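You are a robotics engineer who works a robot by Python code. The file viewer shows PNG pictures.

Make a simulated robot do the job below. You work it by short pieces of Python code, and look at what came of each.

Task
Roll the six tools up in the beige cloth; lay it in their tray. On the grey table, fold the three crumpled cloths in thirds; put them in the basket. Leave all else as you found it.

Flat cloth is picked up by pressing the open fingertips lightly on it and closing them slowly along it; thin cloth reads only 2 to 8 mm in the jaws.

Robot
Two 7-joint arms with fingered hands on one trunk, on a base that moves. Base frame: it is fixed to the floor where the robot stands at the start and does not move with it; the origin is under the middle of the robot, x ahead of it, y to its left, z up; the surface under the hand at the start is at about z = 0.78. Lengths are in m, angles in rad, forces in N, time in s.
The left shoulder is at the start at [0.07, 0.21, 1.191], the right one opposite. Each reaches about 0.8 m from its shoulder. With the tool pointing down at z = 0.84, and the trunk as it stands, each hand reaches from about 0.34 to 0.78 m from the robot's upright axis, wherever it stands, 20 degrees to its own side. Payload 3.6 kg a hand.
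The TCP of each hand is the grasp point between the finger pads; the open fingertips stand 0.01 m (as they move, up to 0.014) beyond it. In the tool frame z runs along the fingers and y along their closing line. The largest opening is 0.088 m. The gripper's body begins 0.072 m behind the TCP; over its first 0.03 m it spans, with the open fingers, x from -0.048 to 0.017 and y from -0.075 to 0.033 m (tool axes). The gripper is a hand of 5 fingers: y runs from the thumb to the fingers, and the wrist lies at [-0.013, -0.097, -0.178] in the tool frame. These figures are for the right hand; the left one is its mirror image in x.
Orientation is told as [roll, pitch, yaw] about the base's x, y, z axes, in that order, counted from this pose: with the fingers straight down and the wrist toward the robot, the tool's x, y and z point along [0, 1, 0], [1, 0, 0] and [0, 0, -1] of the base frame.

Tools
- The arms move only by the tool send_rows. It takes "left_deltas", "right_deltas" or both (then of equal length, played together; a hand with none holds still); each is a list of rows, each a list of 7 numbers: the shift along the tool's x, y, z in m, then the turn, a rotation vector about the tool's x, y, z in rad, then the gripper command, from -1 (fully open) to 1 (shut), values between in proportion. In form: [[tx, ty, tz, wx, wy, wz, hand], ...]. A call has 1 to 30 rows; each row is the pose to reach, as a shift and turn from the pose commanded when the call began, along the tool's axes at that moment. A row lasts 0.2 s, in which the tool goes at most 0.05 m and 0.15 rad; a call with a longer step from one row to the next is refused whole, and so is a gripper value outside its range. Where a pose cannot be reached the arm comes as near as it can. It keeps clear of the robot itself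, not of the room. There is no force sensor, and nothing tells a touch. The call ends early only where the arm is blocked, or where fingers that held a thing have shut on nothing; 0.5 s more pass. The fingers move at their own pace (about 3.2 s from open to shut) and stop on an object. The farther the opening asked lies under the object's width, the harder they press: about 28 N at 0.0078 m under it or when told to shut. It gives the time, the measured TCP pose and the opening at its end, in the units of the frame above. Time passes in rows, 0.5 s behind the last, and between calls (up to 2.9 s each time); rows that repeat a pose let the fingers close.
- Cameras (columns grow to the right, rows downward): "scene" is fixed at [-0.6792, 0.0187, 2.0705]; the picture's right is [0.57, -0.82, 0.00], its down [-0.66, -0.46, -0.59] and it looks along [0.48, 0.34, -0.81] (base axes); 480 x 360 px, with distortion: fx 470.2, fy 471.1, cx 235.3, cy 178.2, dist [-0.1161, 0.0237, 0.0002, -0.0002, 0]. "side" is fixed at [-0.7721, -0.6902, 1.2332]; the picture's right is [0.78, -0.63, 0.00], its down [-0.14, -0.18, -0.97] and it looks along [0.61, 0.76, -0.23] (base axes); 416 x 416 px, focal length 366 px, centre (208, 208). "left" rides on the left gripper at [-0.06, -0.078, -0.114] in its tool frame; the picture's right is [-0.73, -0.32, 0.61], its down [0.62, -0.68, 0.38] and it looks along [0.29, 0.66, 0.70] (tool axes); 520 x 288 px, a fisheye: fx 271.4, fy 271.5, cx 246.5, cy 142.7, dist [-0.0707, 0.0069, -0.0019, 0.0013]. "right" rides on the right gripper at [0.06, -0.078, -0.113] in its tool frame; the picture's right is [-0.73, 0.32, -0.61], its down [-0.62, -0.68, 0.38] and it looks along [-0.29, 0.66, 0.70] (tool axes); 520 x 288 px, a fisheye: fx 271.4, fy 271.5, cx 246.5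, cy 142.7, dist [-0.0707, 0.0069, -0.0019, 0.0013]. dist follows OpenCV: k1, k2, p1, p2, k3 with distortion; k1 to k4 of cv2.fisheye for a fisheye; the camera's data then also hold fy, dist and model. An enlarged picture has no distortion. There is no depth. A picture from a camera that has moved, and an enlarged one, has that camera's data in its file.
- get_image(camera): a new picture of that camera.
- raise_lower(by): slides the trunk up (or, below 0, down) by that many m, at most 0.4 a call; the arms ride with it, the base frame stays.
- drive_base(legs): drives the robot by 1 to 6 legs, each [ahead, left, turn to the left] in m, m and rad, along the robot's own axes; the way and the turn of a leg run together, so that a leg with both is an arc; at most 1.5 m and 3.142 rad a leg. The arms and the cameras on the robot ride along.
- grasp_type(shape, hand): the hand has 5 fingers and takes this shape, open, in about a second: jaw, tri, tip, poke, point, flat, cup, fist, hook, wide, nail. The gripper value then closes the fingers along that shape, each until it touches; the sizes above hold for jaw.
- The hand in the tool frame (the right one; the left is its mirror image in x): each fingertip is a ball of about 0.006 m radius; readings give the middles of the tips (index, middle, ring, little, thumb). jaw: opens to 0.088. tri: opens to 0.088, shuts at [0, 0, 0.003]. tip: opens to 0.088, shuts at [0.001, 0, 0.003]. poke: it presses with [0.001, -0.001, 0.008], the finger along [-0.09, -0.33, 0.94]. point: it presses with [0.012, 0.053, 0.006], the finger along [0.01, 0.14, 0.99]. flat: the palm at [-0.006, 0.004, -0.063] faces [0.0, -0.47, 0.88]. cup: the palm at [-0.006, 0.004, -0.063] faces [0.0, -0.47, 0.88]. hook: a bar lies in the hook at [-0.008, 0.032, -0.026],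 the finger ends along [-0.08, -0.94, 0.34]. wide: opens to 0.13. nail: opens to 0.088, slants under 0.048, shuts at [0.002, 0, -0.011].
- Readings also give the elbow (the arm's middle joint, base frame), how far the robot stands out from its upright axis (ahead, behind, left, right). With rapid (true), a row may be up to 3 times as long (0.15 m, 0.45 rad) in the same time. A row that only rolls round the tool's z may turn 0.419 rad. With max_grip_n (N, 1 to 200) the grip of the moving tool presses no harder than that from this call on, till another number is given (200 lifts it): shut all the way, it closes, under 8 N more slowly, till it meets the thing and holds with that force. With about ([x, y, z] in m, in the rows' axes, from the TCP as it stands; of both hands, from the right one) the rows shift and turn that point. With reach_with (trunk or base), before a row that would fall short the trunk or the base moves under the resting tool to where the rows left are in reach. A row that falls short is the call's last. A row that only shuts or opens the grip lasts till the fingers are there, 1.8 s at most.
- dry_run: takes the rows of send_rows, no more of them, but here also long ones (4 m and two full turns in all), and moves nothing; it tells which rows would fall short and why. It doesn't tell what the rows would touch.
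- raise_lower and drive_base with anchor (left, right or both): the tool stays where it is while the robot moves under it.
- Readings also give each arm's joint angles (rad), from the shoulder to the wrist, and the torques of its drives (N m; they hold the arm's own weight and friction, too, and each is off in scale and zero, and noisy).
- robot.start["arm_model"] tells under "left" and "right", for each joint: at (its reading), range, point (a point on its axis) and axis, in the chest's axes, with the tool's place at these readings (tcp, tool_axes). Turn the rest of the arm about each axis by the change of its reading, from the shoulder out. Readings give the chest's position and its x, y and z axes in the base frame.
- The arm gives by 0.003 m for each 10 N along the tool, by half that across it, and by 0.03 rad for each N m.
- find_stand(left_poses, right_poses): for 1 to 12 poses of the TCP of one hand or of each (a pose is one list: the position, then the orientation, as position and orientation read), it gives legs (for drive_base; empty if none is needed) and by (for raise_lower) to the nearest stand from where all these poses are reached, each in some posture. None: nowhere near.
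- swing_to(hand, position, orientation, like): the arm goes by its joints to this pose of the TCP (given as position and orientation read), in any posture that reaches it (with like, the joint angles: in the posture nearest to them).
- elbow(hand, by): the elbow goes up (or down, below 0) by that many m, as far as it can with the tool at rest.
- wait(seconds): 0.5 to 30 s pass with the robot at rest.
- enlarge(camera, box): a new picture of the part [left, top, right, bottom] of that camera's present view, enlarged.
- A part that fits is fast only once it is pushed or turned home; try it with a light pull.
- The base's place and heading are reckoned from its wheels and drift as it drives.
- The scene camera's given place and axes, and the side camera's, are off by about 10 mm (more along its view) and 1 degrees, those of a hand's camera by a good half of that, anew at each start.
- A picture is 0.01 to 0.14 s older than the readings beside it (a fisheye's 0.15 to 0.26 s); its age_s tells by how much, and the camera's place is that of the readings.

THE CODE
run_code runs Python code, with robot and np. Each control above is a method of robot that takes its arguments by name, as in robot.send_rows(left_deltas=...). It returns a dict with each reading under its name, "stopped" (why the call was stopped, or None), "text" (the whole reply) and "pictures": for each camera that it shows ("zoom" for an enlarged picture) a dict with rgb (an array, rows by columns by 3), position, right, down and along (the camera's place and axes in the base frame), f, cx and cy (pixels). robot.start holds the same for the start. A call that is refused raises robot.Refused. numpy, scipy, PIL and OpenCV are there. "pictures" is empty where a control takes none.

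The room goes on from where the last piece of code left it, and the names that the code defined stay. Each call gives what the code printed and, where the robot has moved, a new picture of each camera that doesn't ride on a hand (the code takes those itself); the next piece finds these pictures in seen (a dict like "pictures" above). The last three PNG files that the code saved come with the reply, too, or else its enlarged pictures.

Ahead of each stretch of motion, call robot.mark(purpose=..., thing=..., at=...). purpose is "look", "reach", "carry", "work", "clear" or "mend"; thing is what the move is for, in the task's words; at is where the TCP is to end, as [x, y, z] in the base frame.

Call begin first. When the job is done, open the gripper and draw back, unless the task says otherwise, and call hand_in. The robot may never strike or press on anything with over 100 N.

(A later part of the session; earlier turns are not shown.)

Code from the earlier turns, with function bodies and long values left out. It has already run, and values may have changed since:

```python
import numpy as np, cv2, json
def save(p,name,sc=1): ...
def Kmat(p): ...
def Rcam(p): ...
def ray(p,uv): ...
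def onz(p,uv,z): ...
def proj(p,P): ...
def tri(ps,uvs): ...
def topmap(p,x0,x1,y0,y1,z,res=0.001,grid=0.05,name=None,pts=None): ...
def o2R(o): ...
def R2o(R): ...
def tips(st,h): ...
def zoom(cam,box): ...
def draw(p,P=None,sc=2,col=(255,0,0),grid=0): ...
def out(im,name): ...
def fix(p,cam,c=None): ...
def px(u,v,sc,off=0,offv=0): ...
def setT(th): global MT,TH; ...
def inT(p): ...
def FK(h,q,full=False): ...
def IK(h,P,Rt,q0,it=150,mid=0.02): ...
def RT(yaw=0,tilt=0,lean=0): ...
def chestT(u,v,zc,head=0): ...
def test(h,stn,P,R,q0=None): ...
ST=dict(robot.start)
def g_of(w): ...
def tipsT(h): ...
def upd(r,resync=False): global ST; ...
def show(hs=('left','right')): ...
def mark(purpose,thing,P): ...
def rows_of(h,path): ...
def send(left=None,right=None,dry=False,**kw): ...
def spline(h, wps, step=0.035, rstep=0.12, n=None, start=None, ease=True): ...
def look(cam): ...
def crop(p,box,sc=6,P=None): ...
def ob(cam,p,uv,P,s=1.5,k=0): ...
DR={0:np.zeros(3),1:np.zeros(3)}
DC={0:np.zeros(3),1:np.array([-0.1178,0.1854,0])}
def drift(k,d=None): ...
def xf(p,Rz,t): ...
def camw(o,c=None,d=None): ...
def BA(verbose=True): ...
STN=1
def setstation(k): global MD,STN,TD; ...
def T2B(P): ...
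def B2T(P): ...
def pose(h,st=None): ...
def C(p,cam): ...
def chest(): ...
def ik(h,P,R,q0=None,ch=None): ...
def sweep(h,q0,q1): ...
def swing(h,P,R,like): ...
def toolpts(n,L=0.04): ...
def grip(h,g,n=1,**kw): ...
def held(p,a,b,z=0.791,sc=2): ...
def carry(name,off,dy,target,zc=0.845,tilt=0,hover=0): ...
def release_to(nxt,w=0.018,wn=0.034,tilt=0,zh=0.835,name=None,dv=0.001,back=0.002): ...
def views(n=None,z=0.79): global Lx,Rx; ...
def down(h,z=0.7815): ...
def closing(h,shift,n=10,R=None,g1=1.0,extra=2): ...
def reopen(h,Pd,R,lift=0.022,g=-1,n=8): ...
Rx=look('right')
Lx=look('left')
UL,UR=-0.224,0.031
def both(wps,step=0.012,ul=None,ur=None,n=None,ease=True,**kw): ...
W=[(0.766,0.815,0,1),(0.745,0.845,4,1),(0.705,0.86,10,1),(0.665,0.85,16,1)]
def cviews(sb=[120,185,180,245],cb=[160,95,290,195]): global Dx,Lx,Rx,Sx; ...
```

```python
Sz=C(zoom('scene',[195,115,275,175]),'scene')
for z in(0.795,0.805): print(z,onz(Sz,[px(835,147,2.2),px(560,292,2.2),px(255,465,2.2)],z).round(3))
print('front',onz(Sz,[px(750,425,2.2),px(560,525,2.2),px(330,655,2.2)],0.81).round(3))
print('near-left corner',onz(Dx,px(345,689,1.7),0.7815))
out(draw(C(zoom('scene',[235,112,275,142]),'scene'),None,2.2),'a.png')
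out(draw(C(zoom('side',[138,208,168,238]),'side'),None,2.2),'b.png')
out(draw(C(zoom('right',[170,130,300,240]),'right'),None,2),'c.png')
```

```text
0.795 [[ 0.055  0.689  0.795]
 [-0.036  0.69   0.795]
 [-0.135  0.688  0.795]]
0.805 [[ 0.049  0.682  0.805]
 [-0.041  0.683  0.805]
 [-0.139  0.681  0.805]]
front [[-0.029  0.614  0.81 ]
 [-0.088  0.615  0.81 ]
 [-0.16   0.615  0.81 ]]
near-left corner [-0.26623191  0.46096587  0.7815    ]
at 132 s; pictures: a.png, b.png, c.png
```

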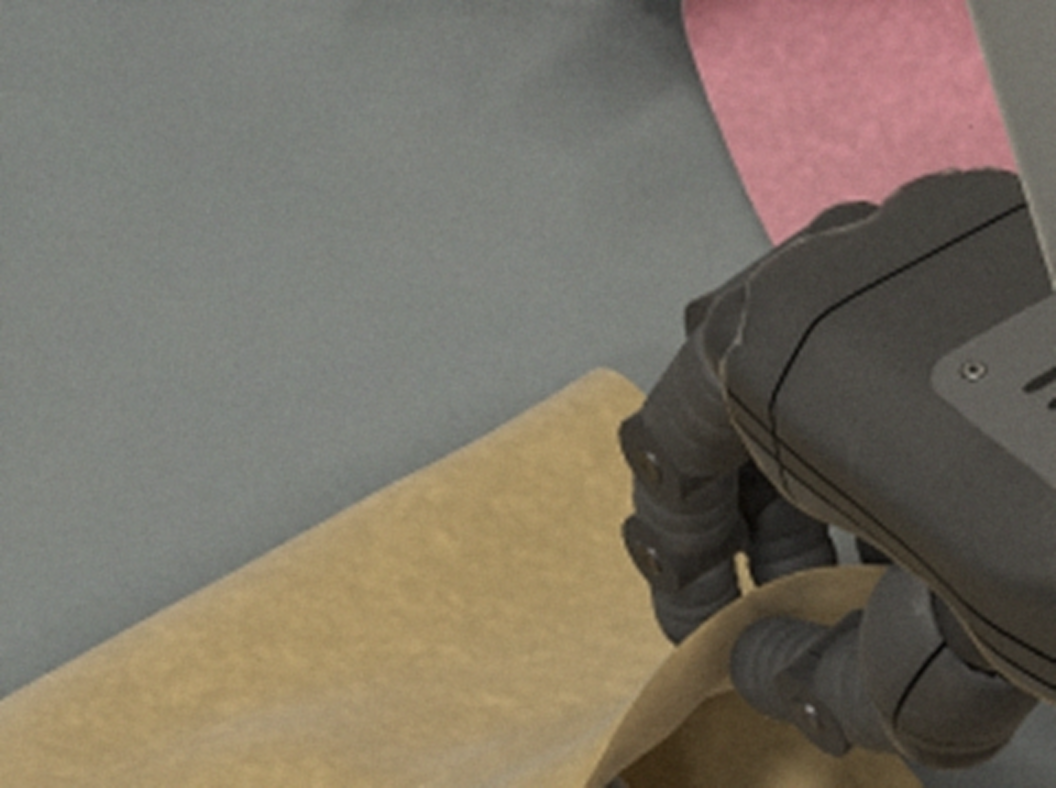

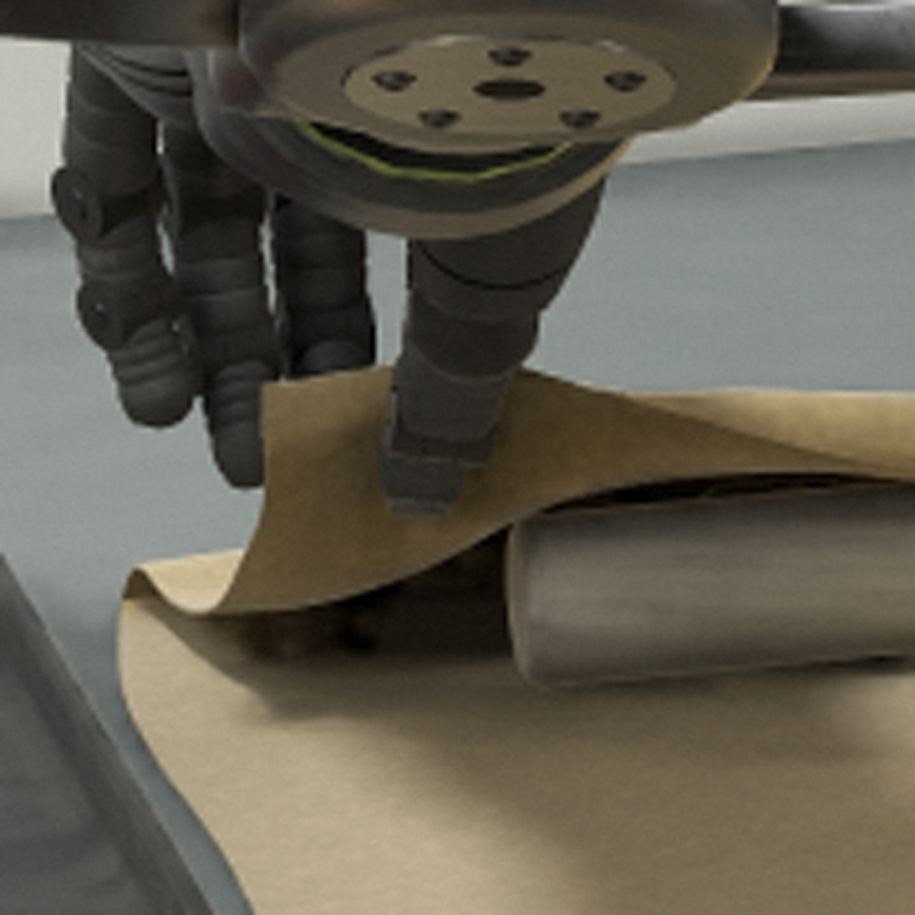

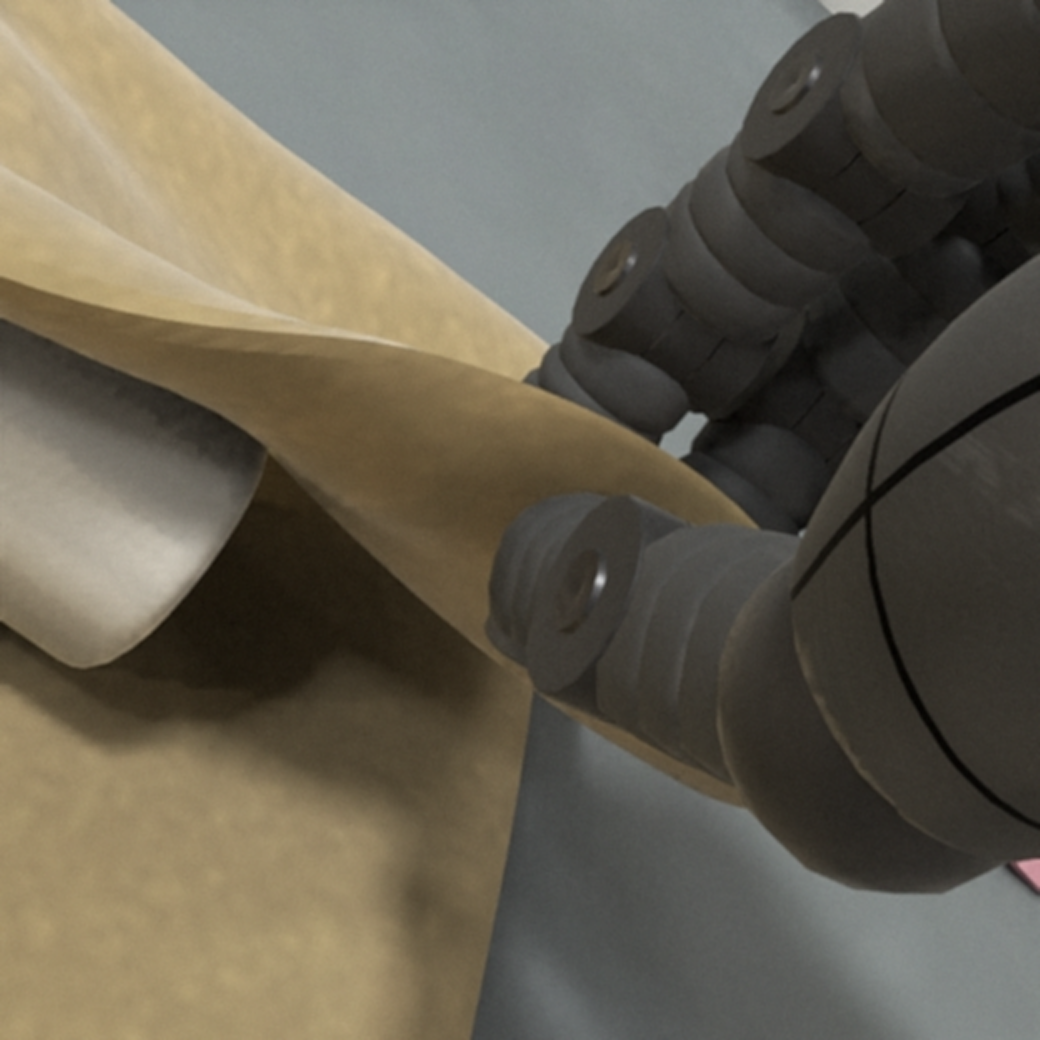

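```python
W=[(0.604,0.812,24,1),(0.596,0.800,24,1)]
print(both(W+[(0.598,0.792,24,1),(0.615,0.791,24,1)],dry=True))
both(W,step=0.007);show();cviews(sb=[130,200,175,245],cb=[185,110,285,185])
```

```text
every row is in reach
left fingertips at the last pose, as now bent (base frame): [[-0.006, 0.664, 0.792], [-0.02, 0.669, 0.793], [-0.035, 0.669, 0.793], [-0.048, 0.671, 0.803], [-0.015, 0.656, 0.789]]
right fingertips at the last pose, as now bent (base frame): [[0.225, 0.588, 0.792], [0.239, 0.582, 0.793], [0.25, 0.573, 0.792], [0.26, 0.567, 0.803], [0.225, 0.576, 0.79]]
left [-0.2238  0.5956  0.8006] err mm [ 0.2 -0.4  0.6] deg [0.1 0.  0. ] w 0.0033 q [0.637, 0.559, -1.482, 1.962, -0.389, -1.381, 1.562] tq [6.15, 1.64, 2.39, 3.99, -0.52, 0.07, -0.11] elb [-0.52  0.37  0.97]
right [0.0307 0.5955 0.8002] err mm [-0.3 -0.5  0.2] deg [-0.3 -0.1 -0. ] w 0.0063 q [0.312, 0.955, -1.086, 2.086, -0.393, -1.021, 1.499] tq [4.38, 3.39, 2.04, 5.54, -0.61, -0.05, 0.01] elb [0.28 0.28 1.01]
t 134.2 chest [-0.168  0.134  1.19 ] stopped None
at 134 s; pictures: scene, side, a.png, b.png
```

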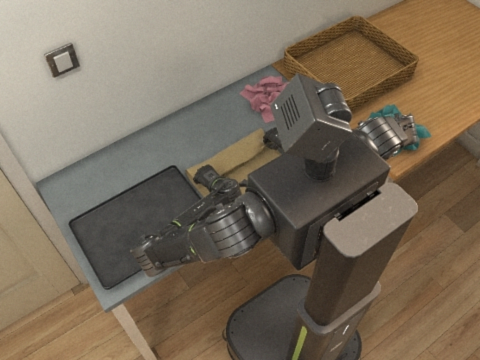

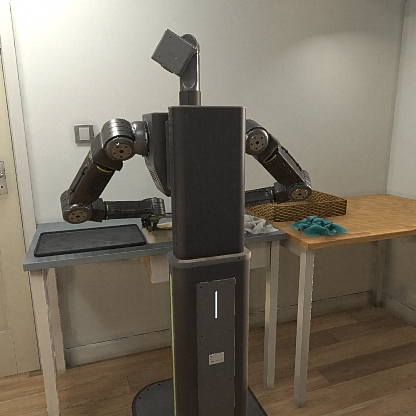

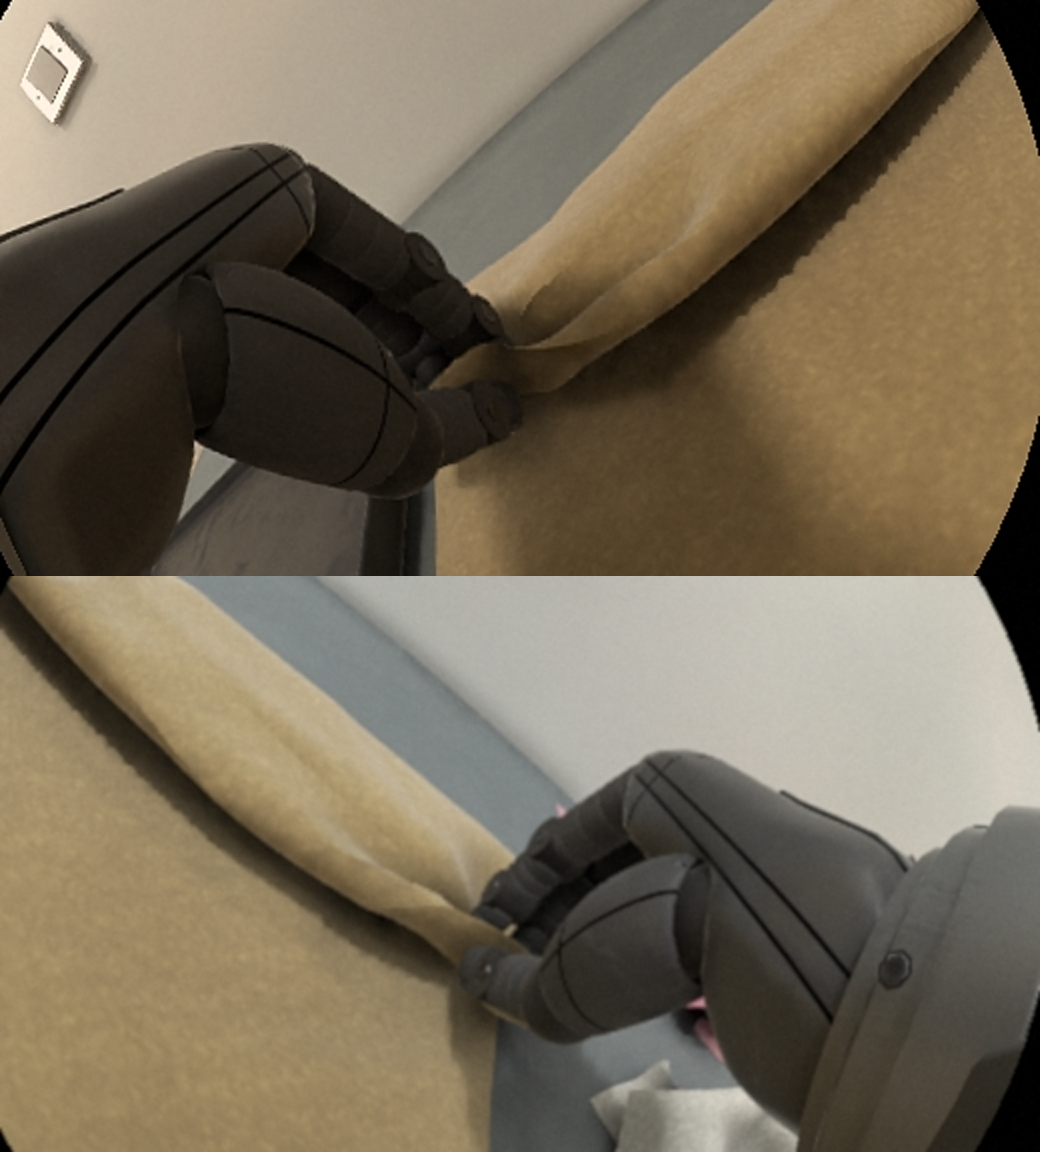

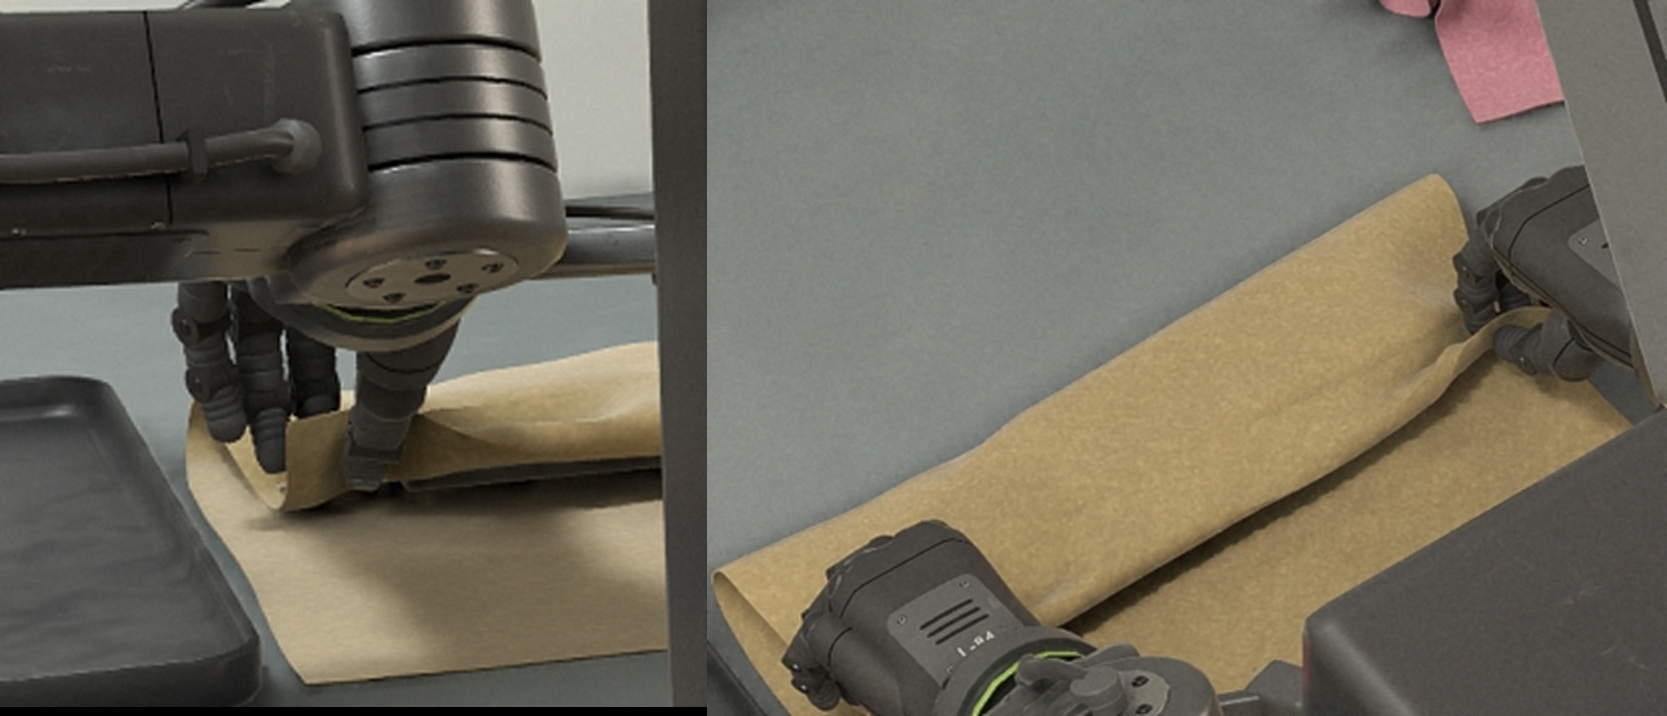

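```python
Dz=C(zoom('side',[145,212,175,242]),'side');out(draw(Dz,[[-0.207,v,0.7815] for v in(0.59,0.61,0.63)],2.2),'a.png')
print('rear',onz(Sx,[px(1437,175,2,707),px(1200,305,2,707),px(1020,413,2,707),px(714,572,2,707)],0.80).round(3))
print('front',onz(Sx,[px(1400,425,2,707),px(1250,520,2,707),px(1100,597,2,707)],0.795).round(3))
print('near-left corner',onz(Dx,px(305,684,1.7),0.7815))
out(draw(C(zoom('left',[250,0,500,230]),'left'),None,1.8),'b.png')
```

```text
rear [[ 0.054  0.672  0.8  ]
 [-0.053  0.672  0.8  ]
 [-0.135  0.668  0.8  ]
 [-0.261  0.671  0.8  ]]
front [[-0.025  0.587  0.795]
 [-0.093  0.584  0.795]
 [-0.155  0.586  0.795]]
near-left corner [-0.26590108  0.45985652  0.7815    ]
at 134 s; pictures: a.png, b.png
```

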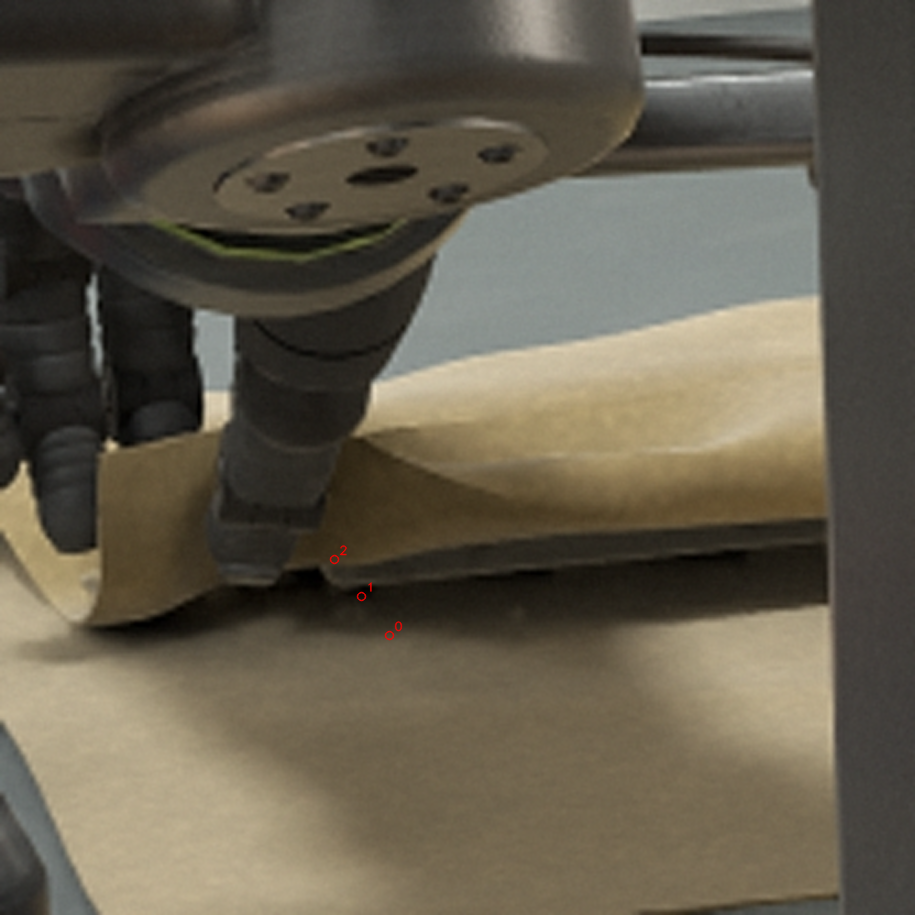

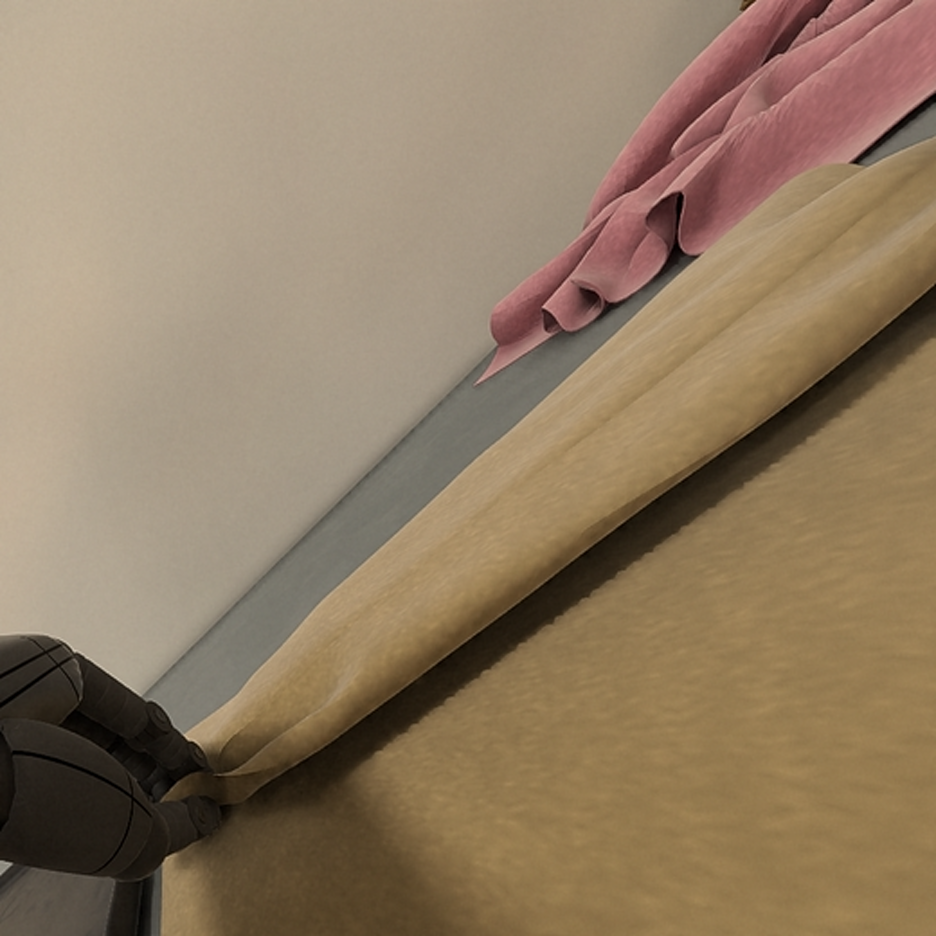

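```python
mark('clear','edge of the beige cloth',[UL,0.565,0.85])
both([(0.596,0.8005,24,g_of(0.022))],n=1,ease=False)
both([(0.580,0.810,24,g_of(0.03)),(0.562,0.85,20,g_of(0.05))],step=0.012);show();cviews(sb=[130,200,175,245],cb=[185,110,285,185])
```

```text
left [-0.2236  0.562   0.8508] err mm [0.4 0.  0.8] deg [ 0.2 -0.2 -0.2] w 0.0488 q [0.201, 0.435, -0.96, 2.196, -0.433, -1.403, 1.031] tq [4.53, 0.8, 1.66, 4.54, -0.41, 0.43, -0.1] elb [-0.49  0.27  0.91]
right [0.0314 0.5613 0.8501] err mm [ 0.4 -0.7  0.1] deg [ 0.1 -0.  -0.2] w 0.0496 q [0.33, 1.068, -1.061, 2.327, -0.227, -1.169, 1.422] tq [4.51, 4.09, 2.21, 6.01, -0.59, -0.01, -0.08] elb [0.3  0.27 1.03]
t 137.4 chest [-0.168  0.133  1.19 ] stopped None
at 137 s; pictures: scene, side, a.png, b.png
```

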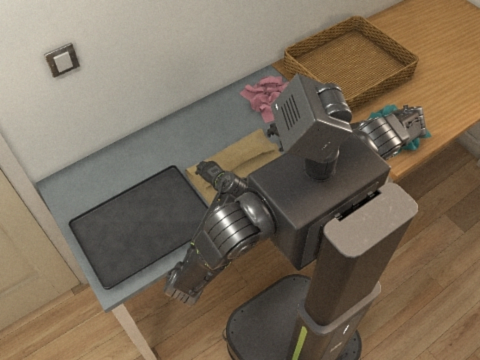

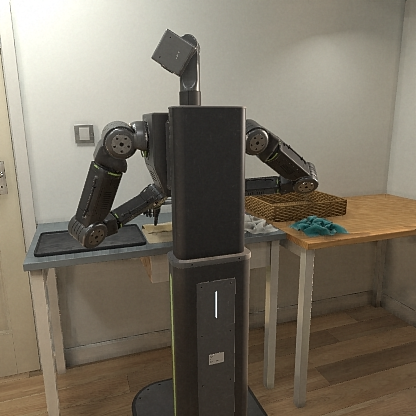

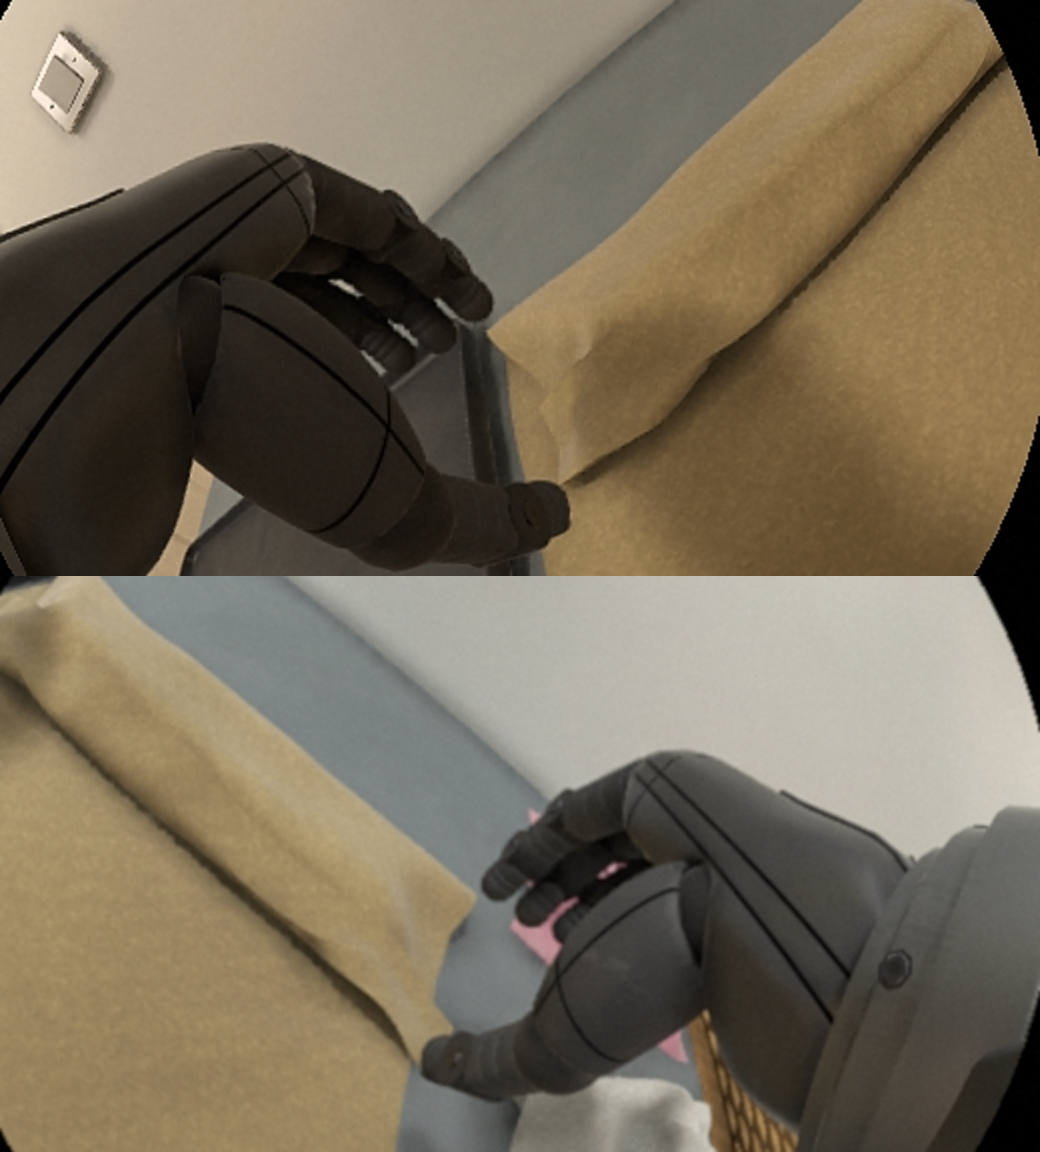

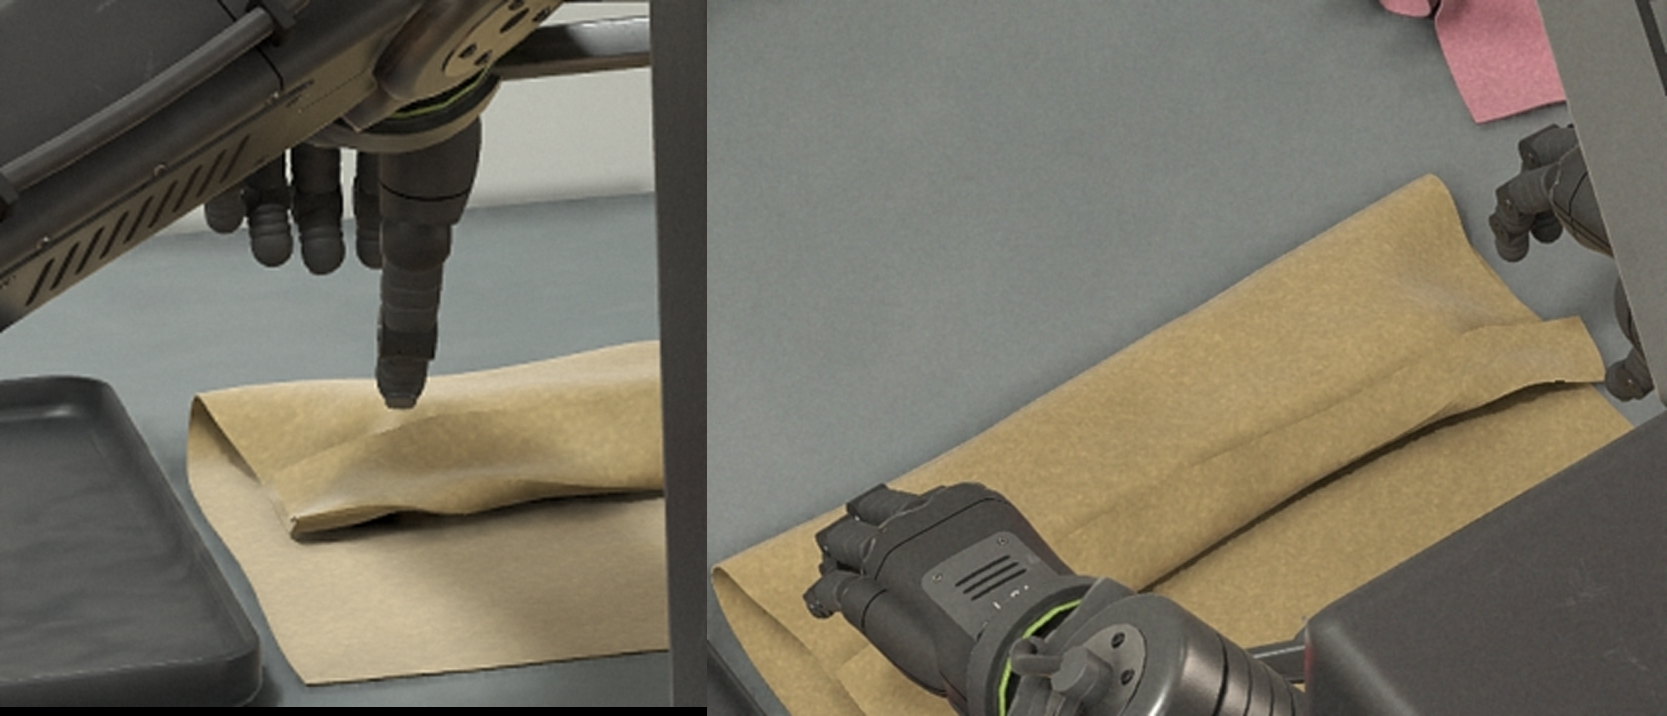

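```python
out(np.hstack([draw(C(zoom('scene',[235,128,285,168]),'scene'),None,1.6)[:570],draw(C(zoom('side',[138,212,173,247]),'side'),None,1.4)[:570]]),'a.png')
out(draw(C(zoom('right',[110,120,260,270]),'right'),None,1.8),'b.png')
out(draw(C(zoom('left',[235,110,385,260]),'left'),None,1.8),'c.png')
```

```text
at 137 s; pictures: a.png, b.png, c.png
```

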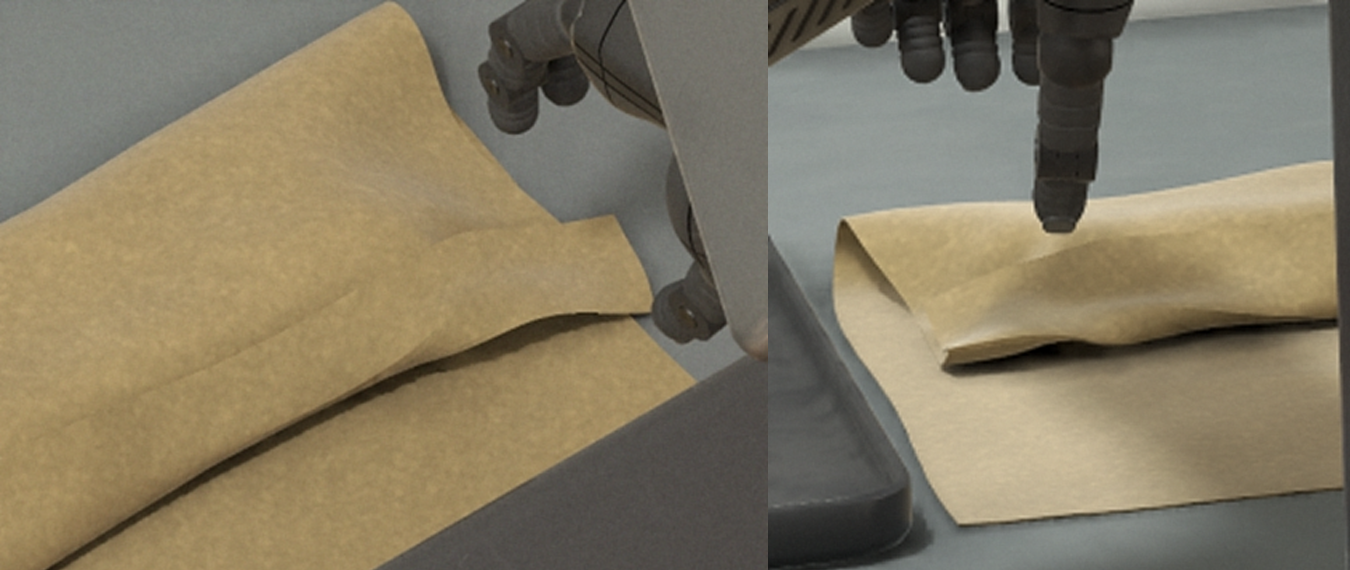

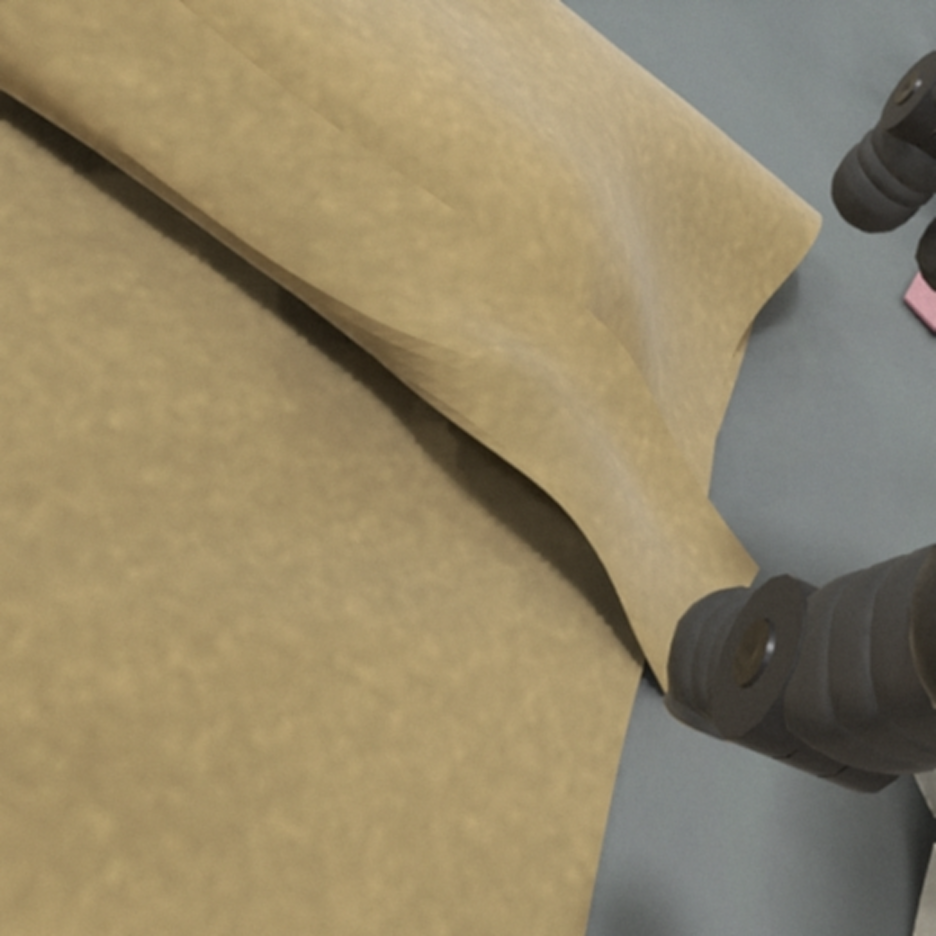

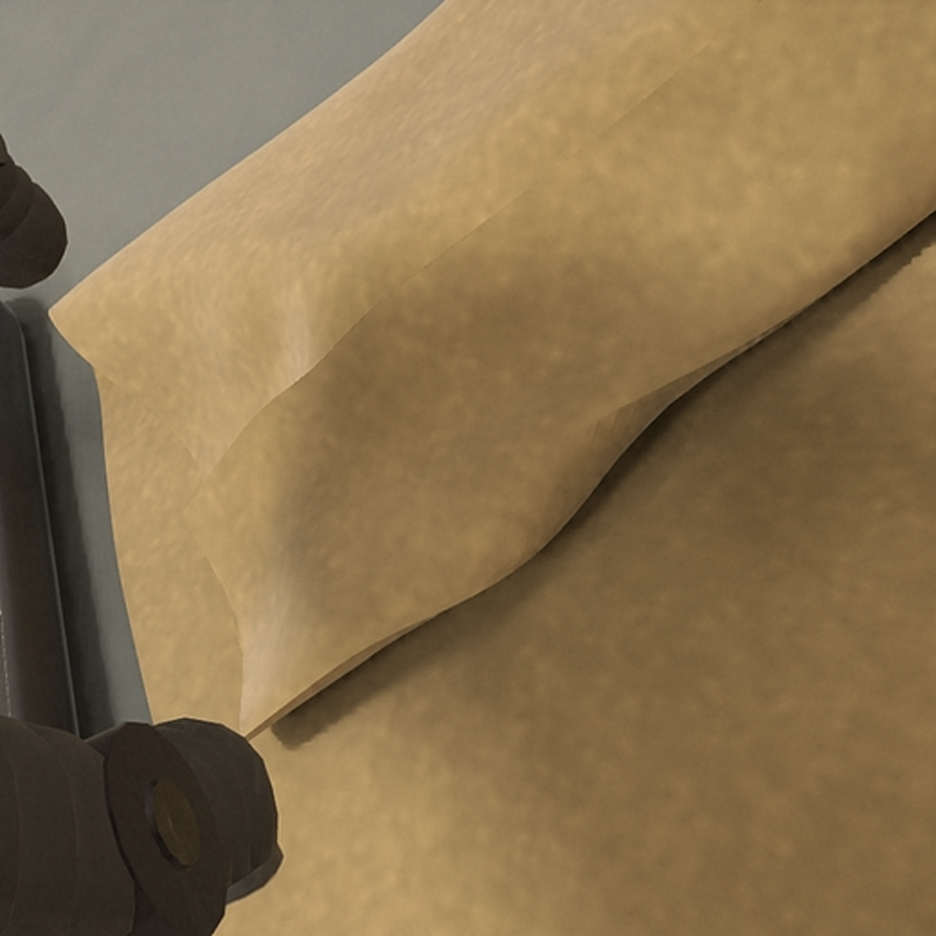

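```python
QL=[0.5,0.6,-1.1,1.9,0.0,-1.0,1.1]
for stn in [(-0.10,0.0,1.19),(-0.10,-0.04,1.19),(-0.10,-0.04,1.25)]:
    print(stn)
    for P,R in [((-0.191,0.615,0.797),RT(0,-12)),((-0.191,0.61,0.803),RT(0,45)),((-0.18,0.66,0.80),RT(0,20)),((-0.18,0.42,0.80),RT(0,20)),((-0.18,0.47,0.80),RT(0,0)),((-0.1,0.47,0.80),RT(0,0)),((-0.475,0.58,0.80),RT(0,0))]:
        print(P,*test('left',stn,P,R,QL))
    print(test('right',stn,(-0.39,0.56,0.80),RT(0,0),QL))
```

```text
(-0.1, 0.0, 1.19)
(-0.191, 0.615, 0.797) [ 0.99  0.31 -1.19  1.11  0.69 -1.16  0.8 ] 0.0 0.0 [-0.38  0.32  1.03]
(-0.191, 0.61, 0.803) [ 0.35  0.3  -0.81  1.42 -1.02 -0.7   1.57] 0.0 0.0 [-0.38  0.19  0.92]
(-0.18, 0.66, 0.8) [ 0.71  0.27 -0.97  1.23 -0.11 -0.85  1.07] 0.0 0.0 [-0.37  0.28  0.97]
(-0.18, 0.42, 0.8) [ 0.06  0.49 -0.89  2.11 -0.5  -1.21  1.09] 0.0 0.0 [-0.43  0.1   0.91]
(-0.18, 0.47, 0.8) [ 0.74  0.6  -1.3   1.92  0.25 -1.36  1.29] 0.0 0.0 [-0.46  0.25  1.  ]
(-0.1, 0.47, 0.8) [ 1.1   0.37 -1.74  1.79  0.4  -1.36  1.65] 0.0 0.0 [-0.39  0.33  1.05]
(-0.475, 0.58, 0.8) [ 0.76  0.98 -1.05  1.37  0.9  -0.71  0.48] 0.0 0.0 [-0.55  0.21  1.06]
(array([ 1.11, -0.35, -1.75,  0.59,  0.59, -1.06,  1.48]), np.float64(0.163), np.float64(0.15), array([-0.02,  0.31,  1.06]))
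(-0.1, -0.04, 1.19)
(-0.191, 0.615, 0.797) [ 1.05  0.16 -1.13  0.78  0.72 -1.06  0.63] 0.0 0.0 [-0.33  0.3   1.05]
(-0.191, 0.61, 0.803) [ 0.45  0.24 -0.8   1.24 -1.04 -0.63  1.62] 0.0 0.0 [-0.36  0.18  0.93]
(-0.18, 0.66, 0.8) [ 0.82  0.18 -0.99  0.96 -0.07 -0.72  1.05] 0.0 0.0 [-0.34  0.26  0.99]
(-0.18, 0.42, 0.8) [ 0.18  0.48 -0.9   2.01 -0.41 -1.18  1.09] 0.0 0.0 [-0.43  0.1   0.92]
(-0.18, 0.47, 0.8) [ 0.66  0.51 -1.11  1.78  0.24 -1.33  1.1 ] 0.0 0.0 [-0.44  0.21  0.98]
(-0.1, 0.47, 0.8) [ 0.86  0.33 -1.38  1.64  0.29 -1.36  1.32] 0.0 0.0 [-0.38  0.26  1.  ]
(-0.475, 0.58, 0.8) [ 0.86  0.86 -1.07  1.15  0.98 -0.71  0.34] 0.0 0.0 [-0.52  0.2   1.06]
(array([ 1.13, -0.35, -1.74,  0.5 ,  0.62, -0.96,  1.42]), np.float64(0.171), np.float64(0.14), array([-0.02,  0.28,  1.07]))
(-0.1, -0.04, 1.25)
(-0.191, 0.615, 0.797) [ 1.03 -0.03 -1.06  0.35  0.7  -0.83  0.46] 0.0 0.0 [-0.27  0.3   1.11]
(-0.191, 0.61, 0.803) [ 0.49  0.16 -0.88  0.93 -1.36 -0.61  2.03] 0.0 0.0 [-0.34  0.19  0.99]
(-0.18, 0.66, 0.8) [ 0.81  0.05 -0.97  0.63 -0.26 -0.49  1.19] 0.0 0.0 [-0.3   0.26  1.05]
(-0.18, 0.42, 0.8) [ 0.14  0.44 -0.92  1.82 -0.52 -1.03  1.21] 0.0 0.0 [-0.42  0.09  0.97]
(-0.18, 0.47, 0.8) [ 0.54  0.45 -1.07  1.62  0.13 -1.18  1.07] 0.0 0.0 [-0.42  0.19  1.01]
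(-0.1, 0.47, 0.8) [ 0.57  0.22 -1.1   1.48  0.03 -1.24  1.1 ] 0.0 0.0 [-0.35  0.2   1.  ]
(-0.475, 0.58, 0.8) [ 0.83  0.75 -1.12  0.93  1.04 -0.55  0.24] 0.0 0.0 [-0.5   0.22  1.1 ]
(array([ 0.94, -0.35, -1.45,  0.43,  0.24, -0.88,  1.36]), np.float64(0.181), np.float64(0.11), array([-0.02,  0.26,  1.09]))
at 137 s; pictures: none, as the robot has not moved
```

```python
mark('reach','rolling tool under the flap of the beige cloth',[-0.191,0.615,0.80])
def drive(legs,**kw):
    global STN
    r=upd(robot.drive_base(legs=[[float(x) for x in l] for l in legs],**kw),True)
    k=max(DR)+1;Rz,t=drift(STN);c=np.r_[ST['robot x, y, heading'][:2],0]
    DC[k]=c;d=Rz@c+t-c;DR[k]=np.array([d[0],d[1],DR[STN][2]]);setstation(k)
    if r.get('stopped'): print('STOPPED',r['stopped'])
    return r
drive([[-0.13,-0.068,0]]);show()
Dz=C(zoom('side',[135,195,215,255]),'side');Sz=C(zoom('scene',[185,115,305,205]),'scene')
out(np.hstack([draw(Dz,np.vstack([tipsT('left'),tipsT('right')]),1.72)[:715],draw(Sz,np.vstack([tipsT('left'),tipsT('right')]),2)[:715]]),'a.png')
```

```text
left [-0.1543  0.4315  0.851 ] err mm [ 0. -0. -0.] deg [ 0. -0.  0.] w 0.0488 q [0.201, 0.435, -0.96, 2.197, -0.433, -1.408, 1.028] tq [4.54, 0.85, 1.36, 4.7, -0.3, 0.34, -0.11] elb [-0.42  0.14  0.91]
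right [0.1012 0.432  0.8504] err mm [-0. -0. -0.] deg [ 0. -0.  0.] w 0.0496 q [0.332, 1.066, -1.059, 2.327, -0.225, -1.169, 1.422] tq [4.25, 4.22, 2.08, 5.97, -0.62, 0.02, -0.02] elb [0.37 0.14 1.03]
t 139.7 chest [-0.097  0.003  1.19 ] stopped None
at 140 s; pictures: scene, side, a.png
```

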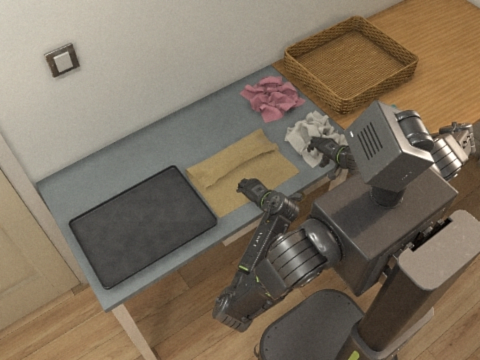

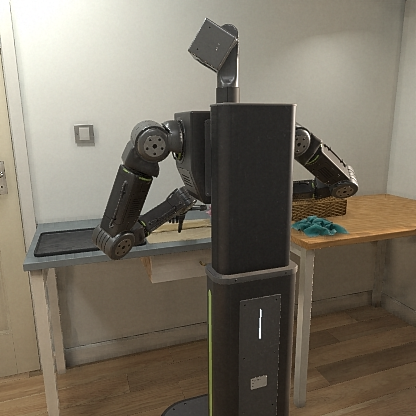

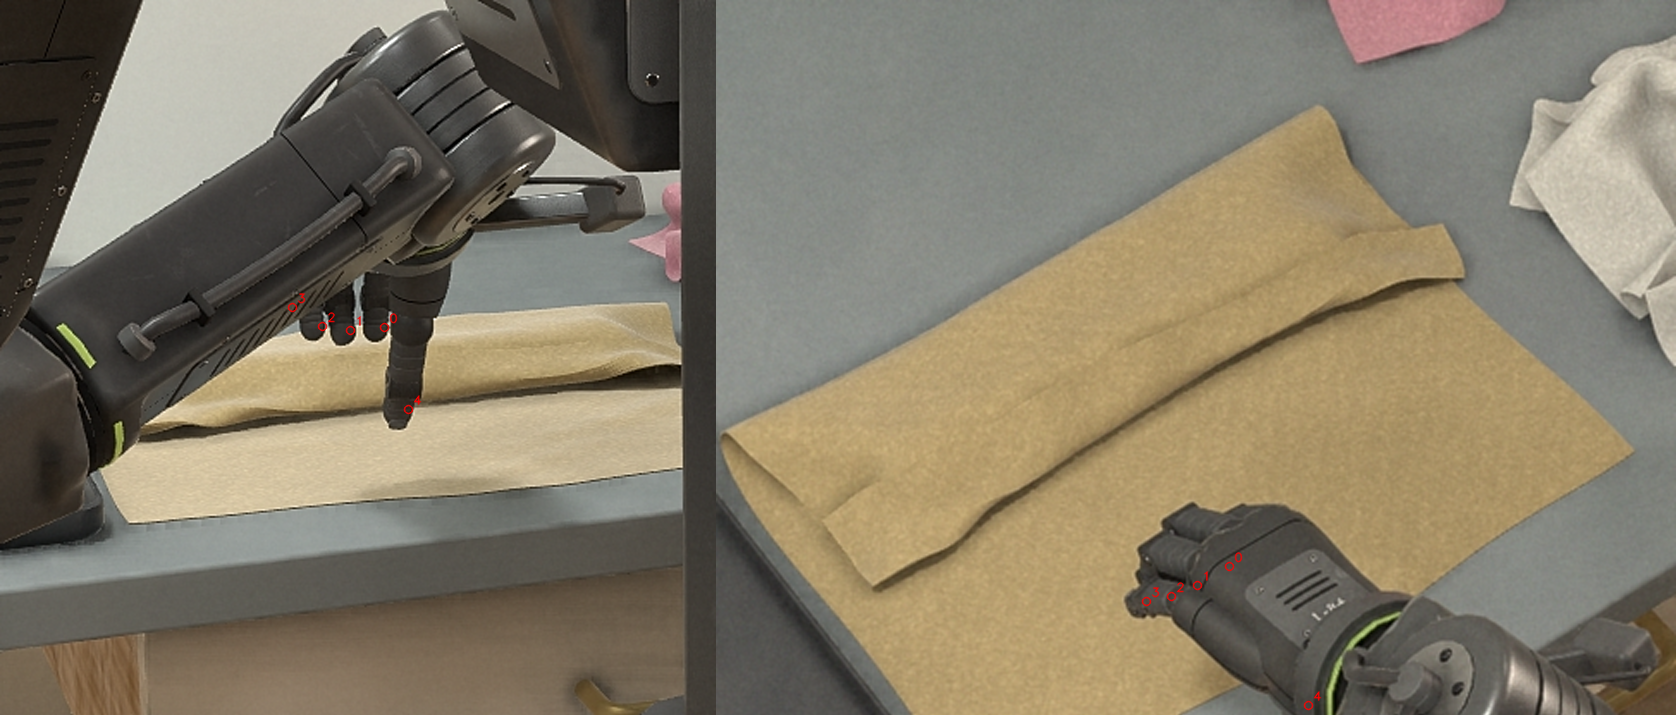

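```python
Lr=robot.get_image(camera='left')['pictures']['left'];Rr=robot.get_image(camera='right')['pictures']['right']
a=topmap(Sz,-0.30,0.14,0.42,0.74,0.785,res=0.0005,grid=0.02)
b=topmap(C(Lr,'left'),-0.30,0.14,0.42,0.74,0.785,res=0.0005,grid=0.02)
c=topmap(C(Rr,'right'),-0.30,0.14,0.42,0.74,0.785,res=0.0005,grid=0.02)
out(a,'a.png');out(np.hstack([b,c]),'b.png');out(np.vstack([draw(Lr),draw(Rr)]),'c.png')
```

```text
at 140 s; pictures: a.png, b.png, c.png
```

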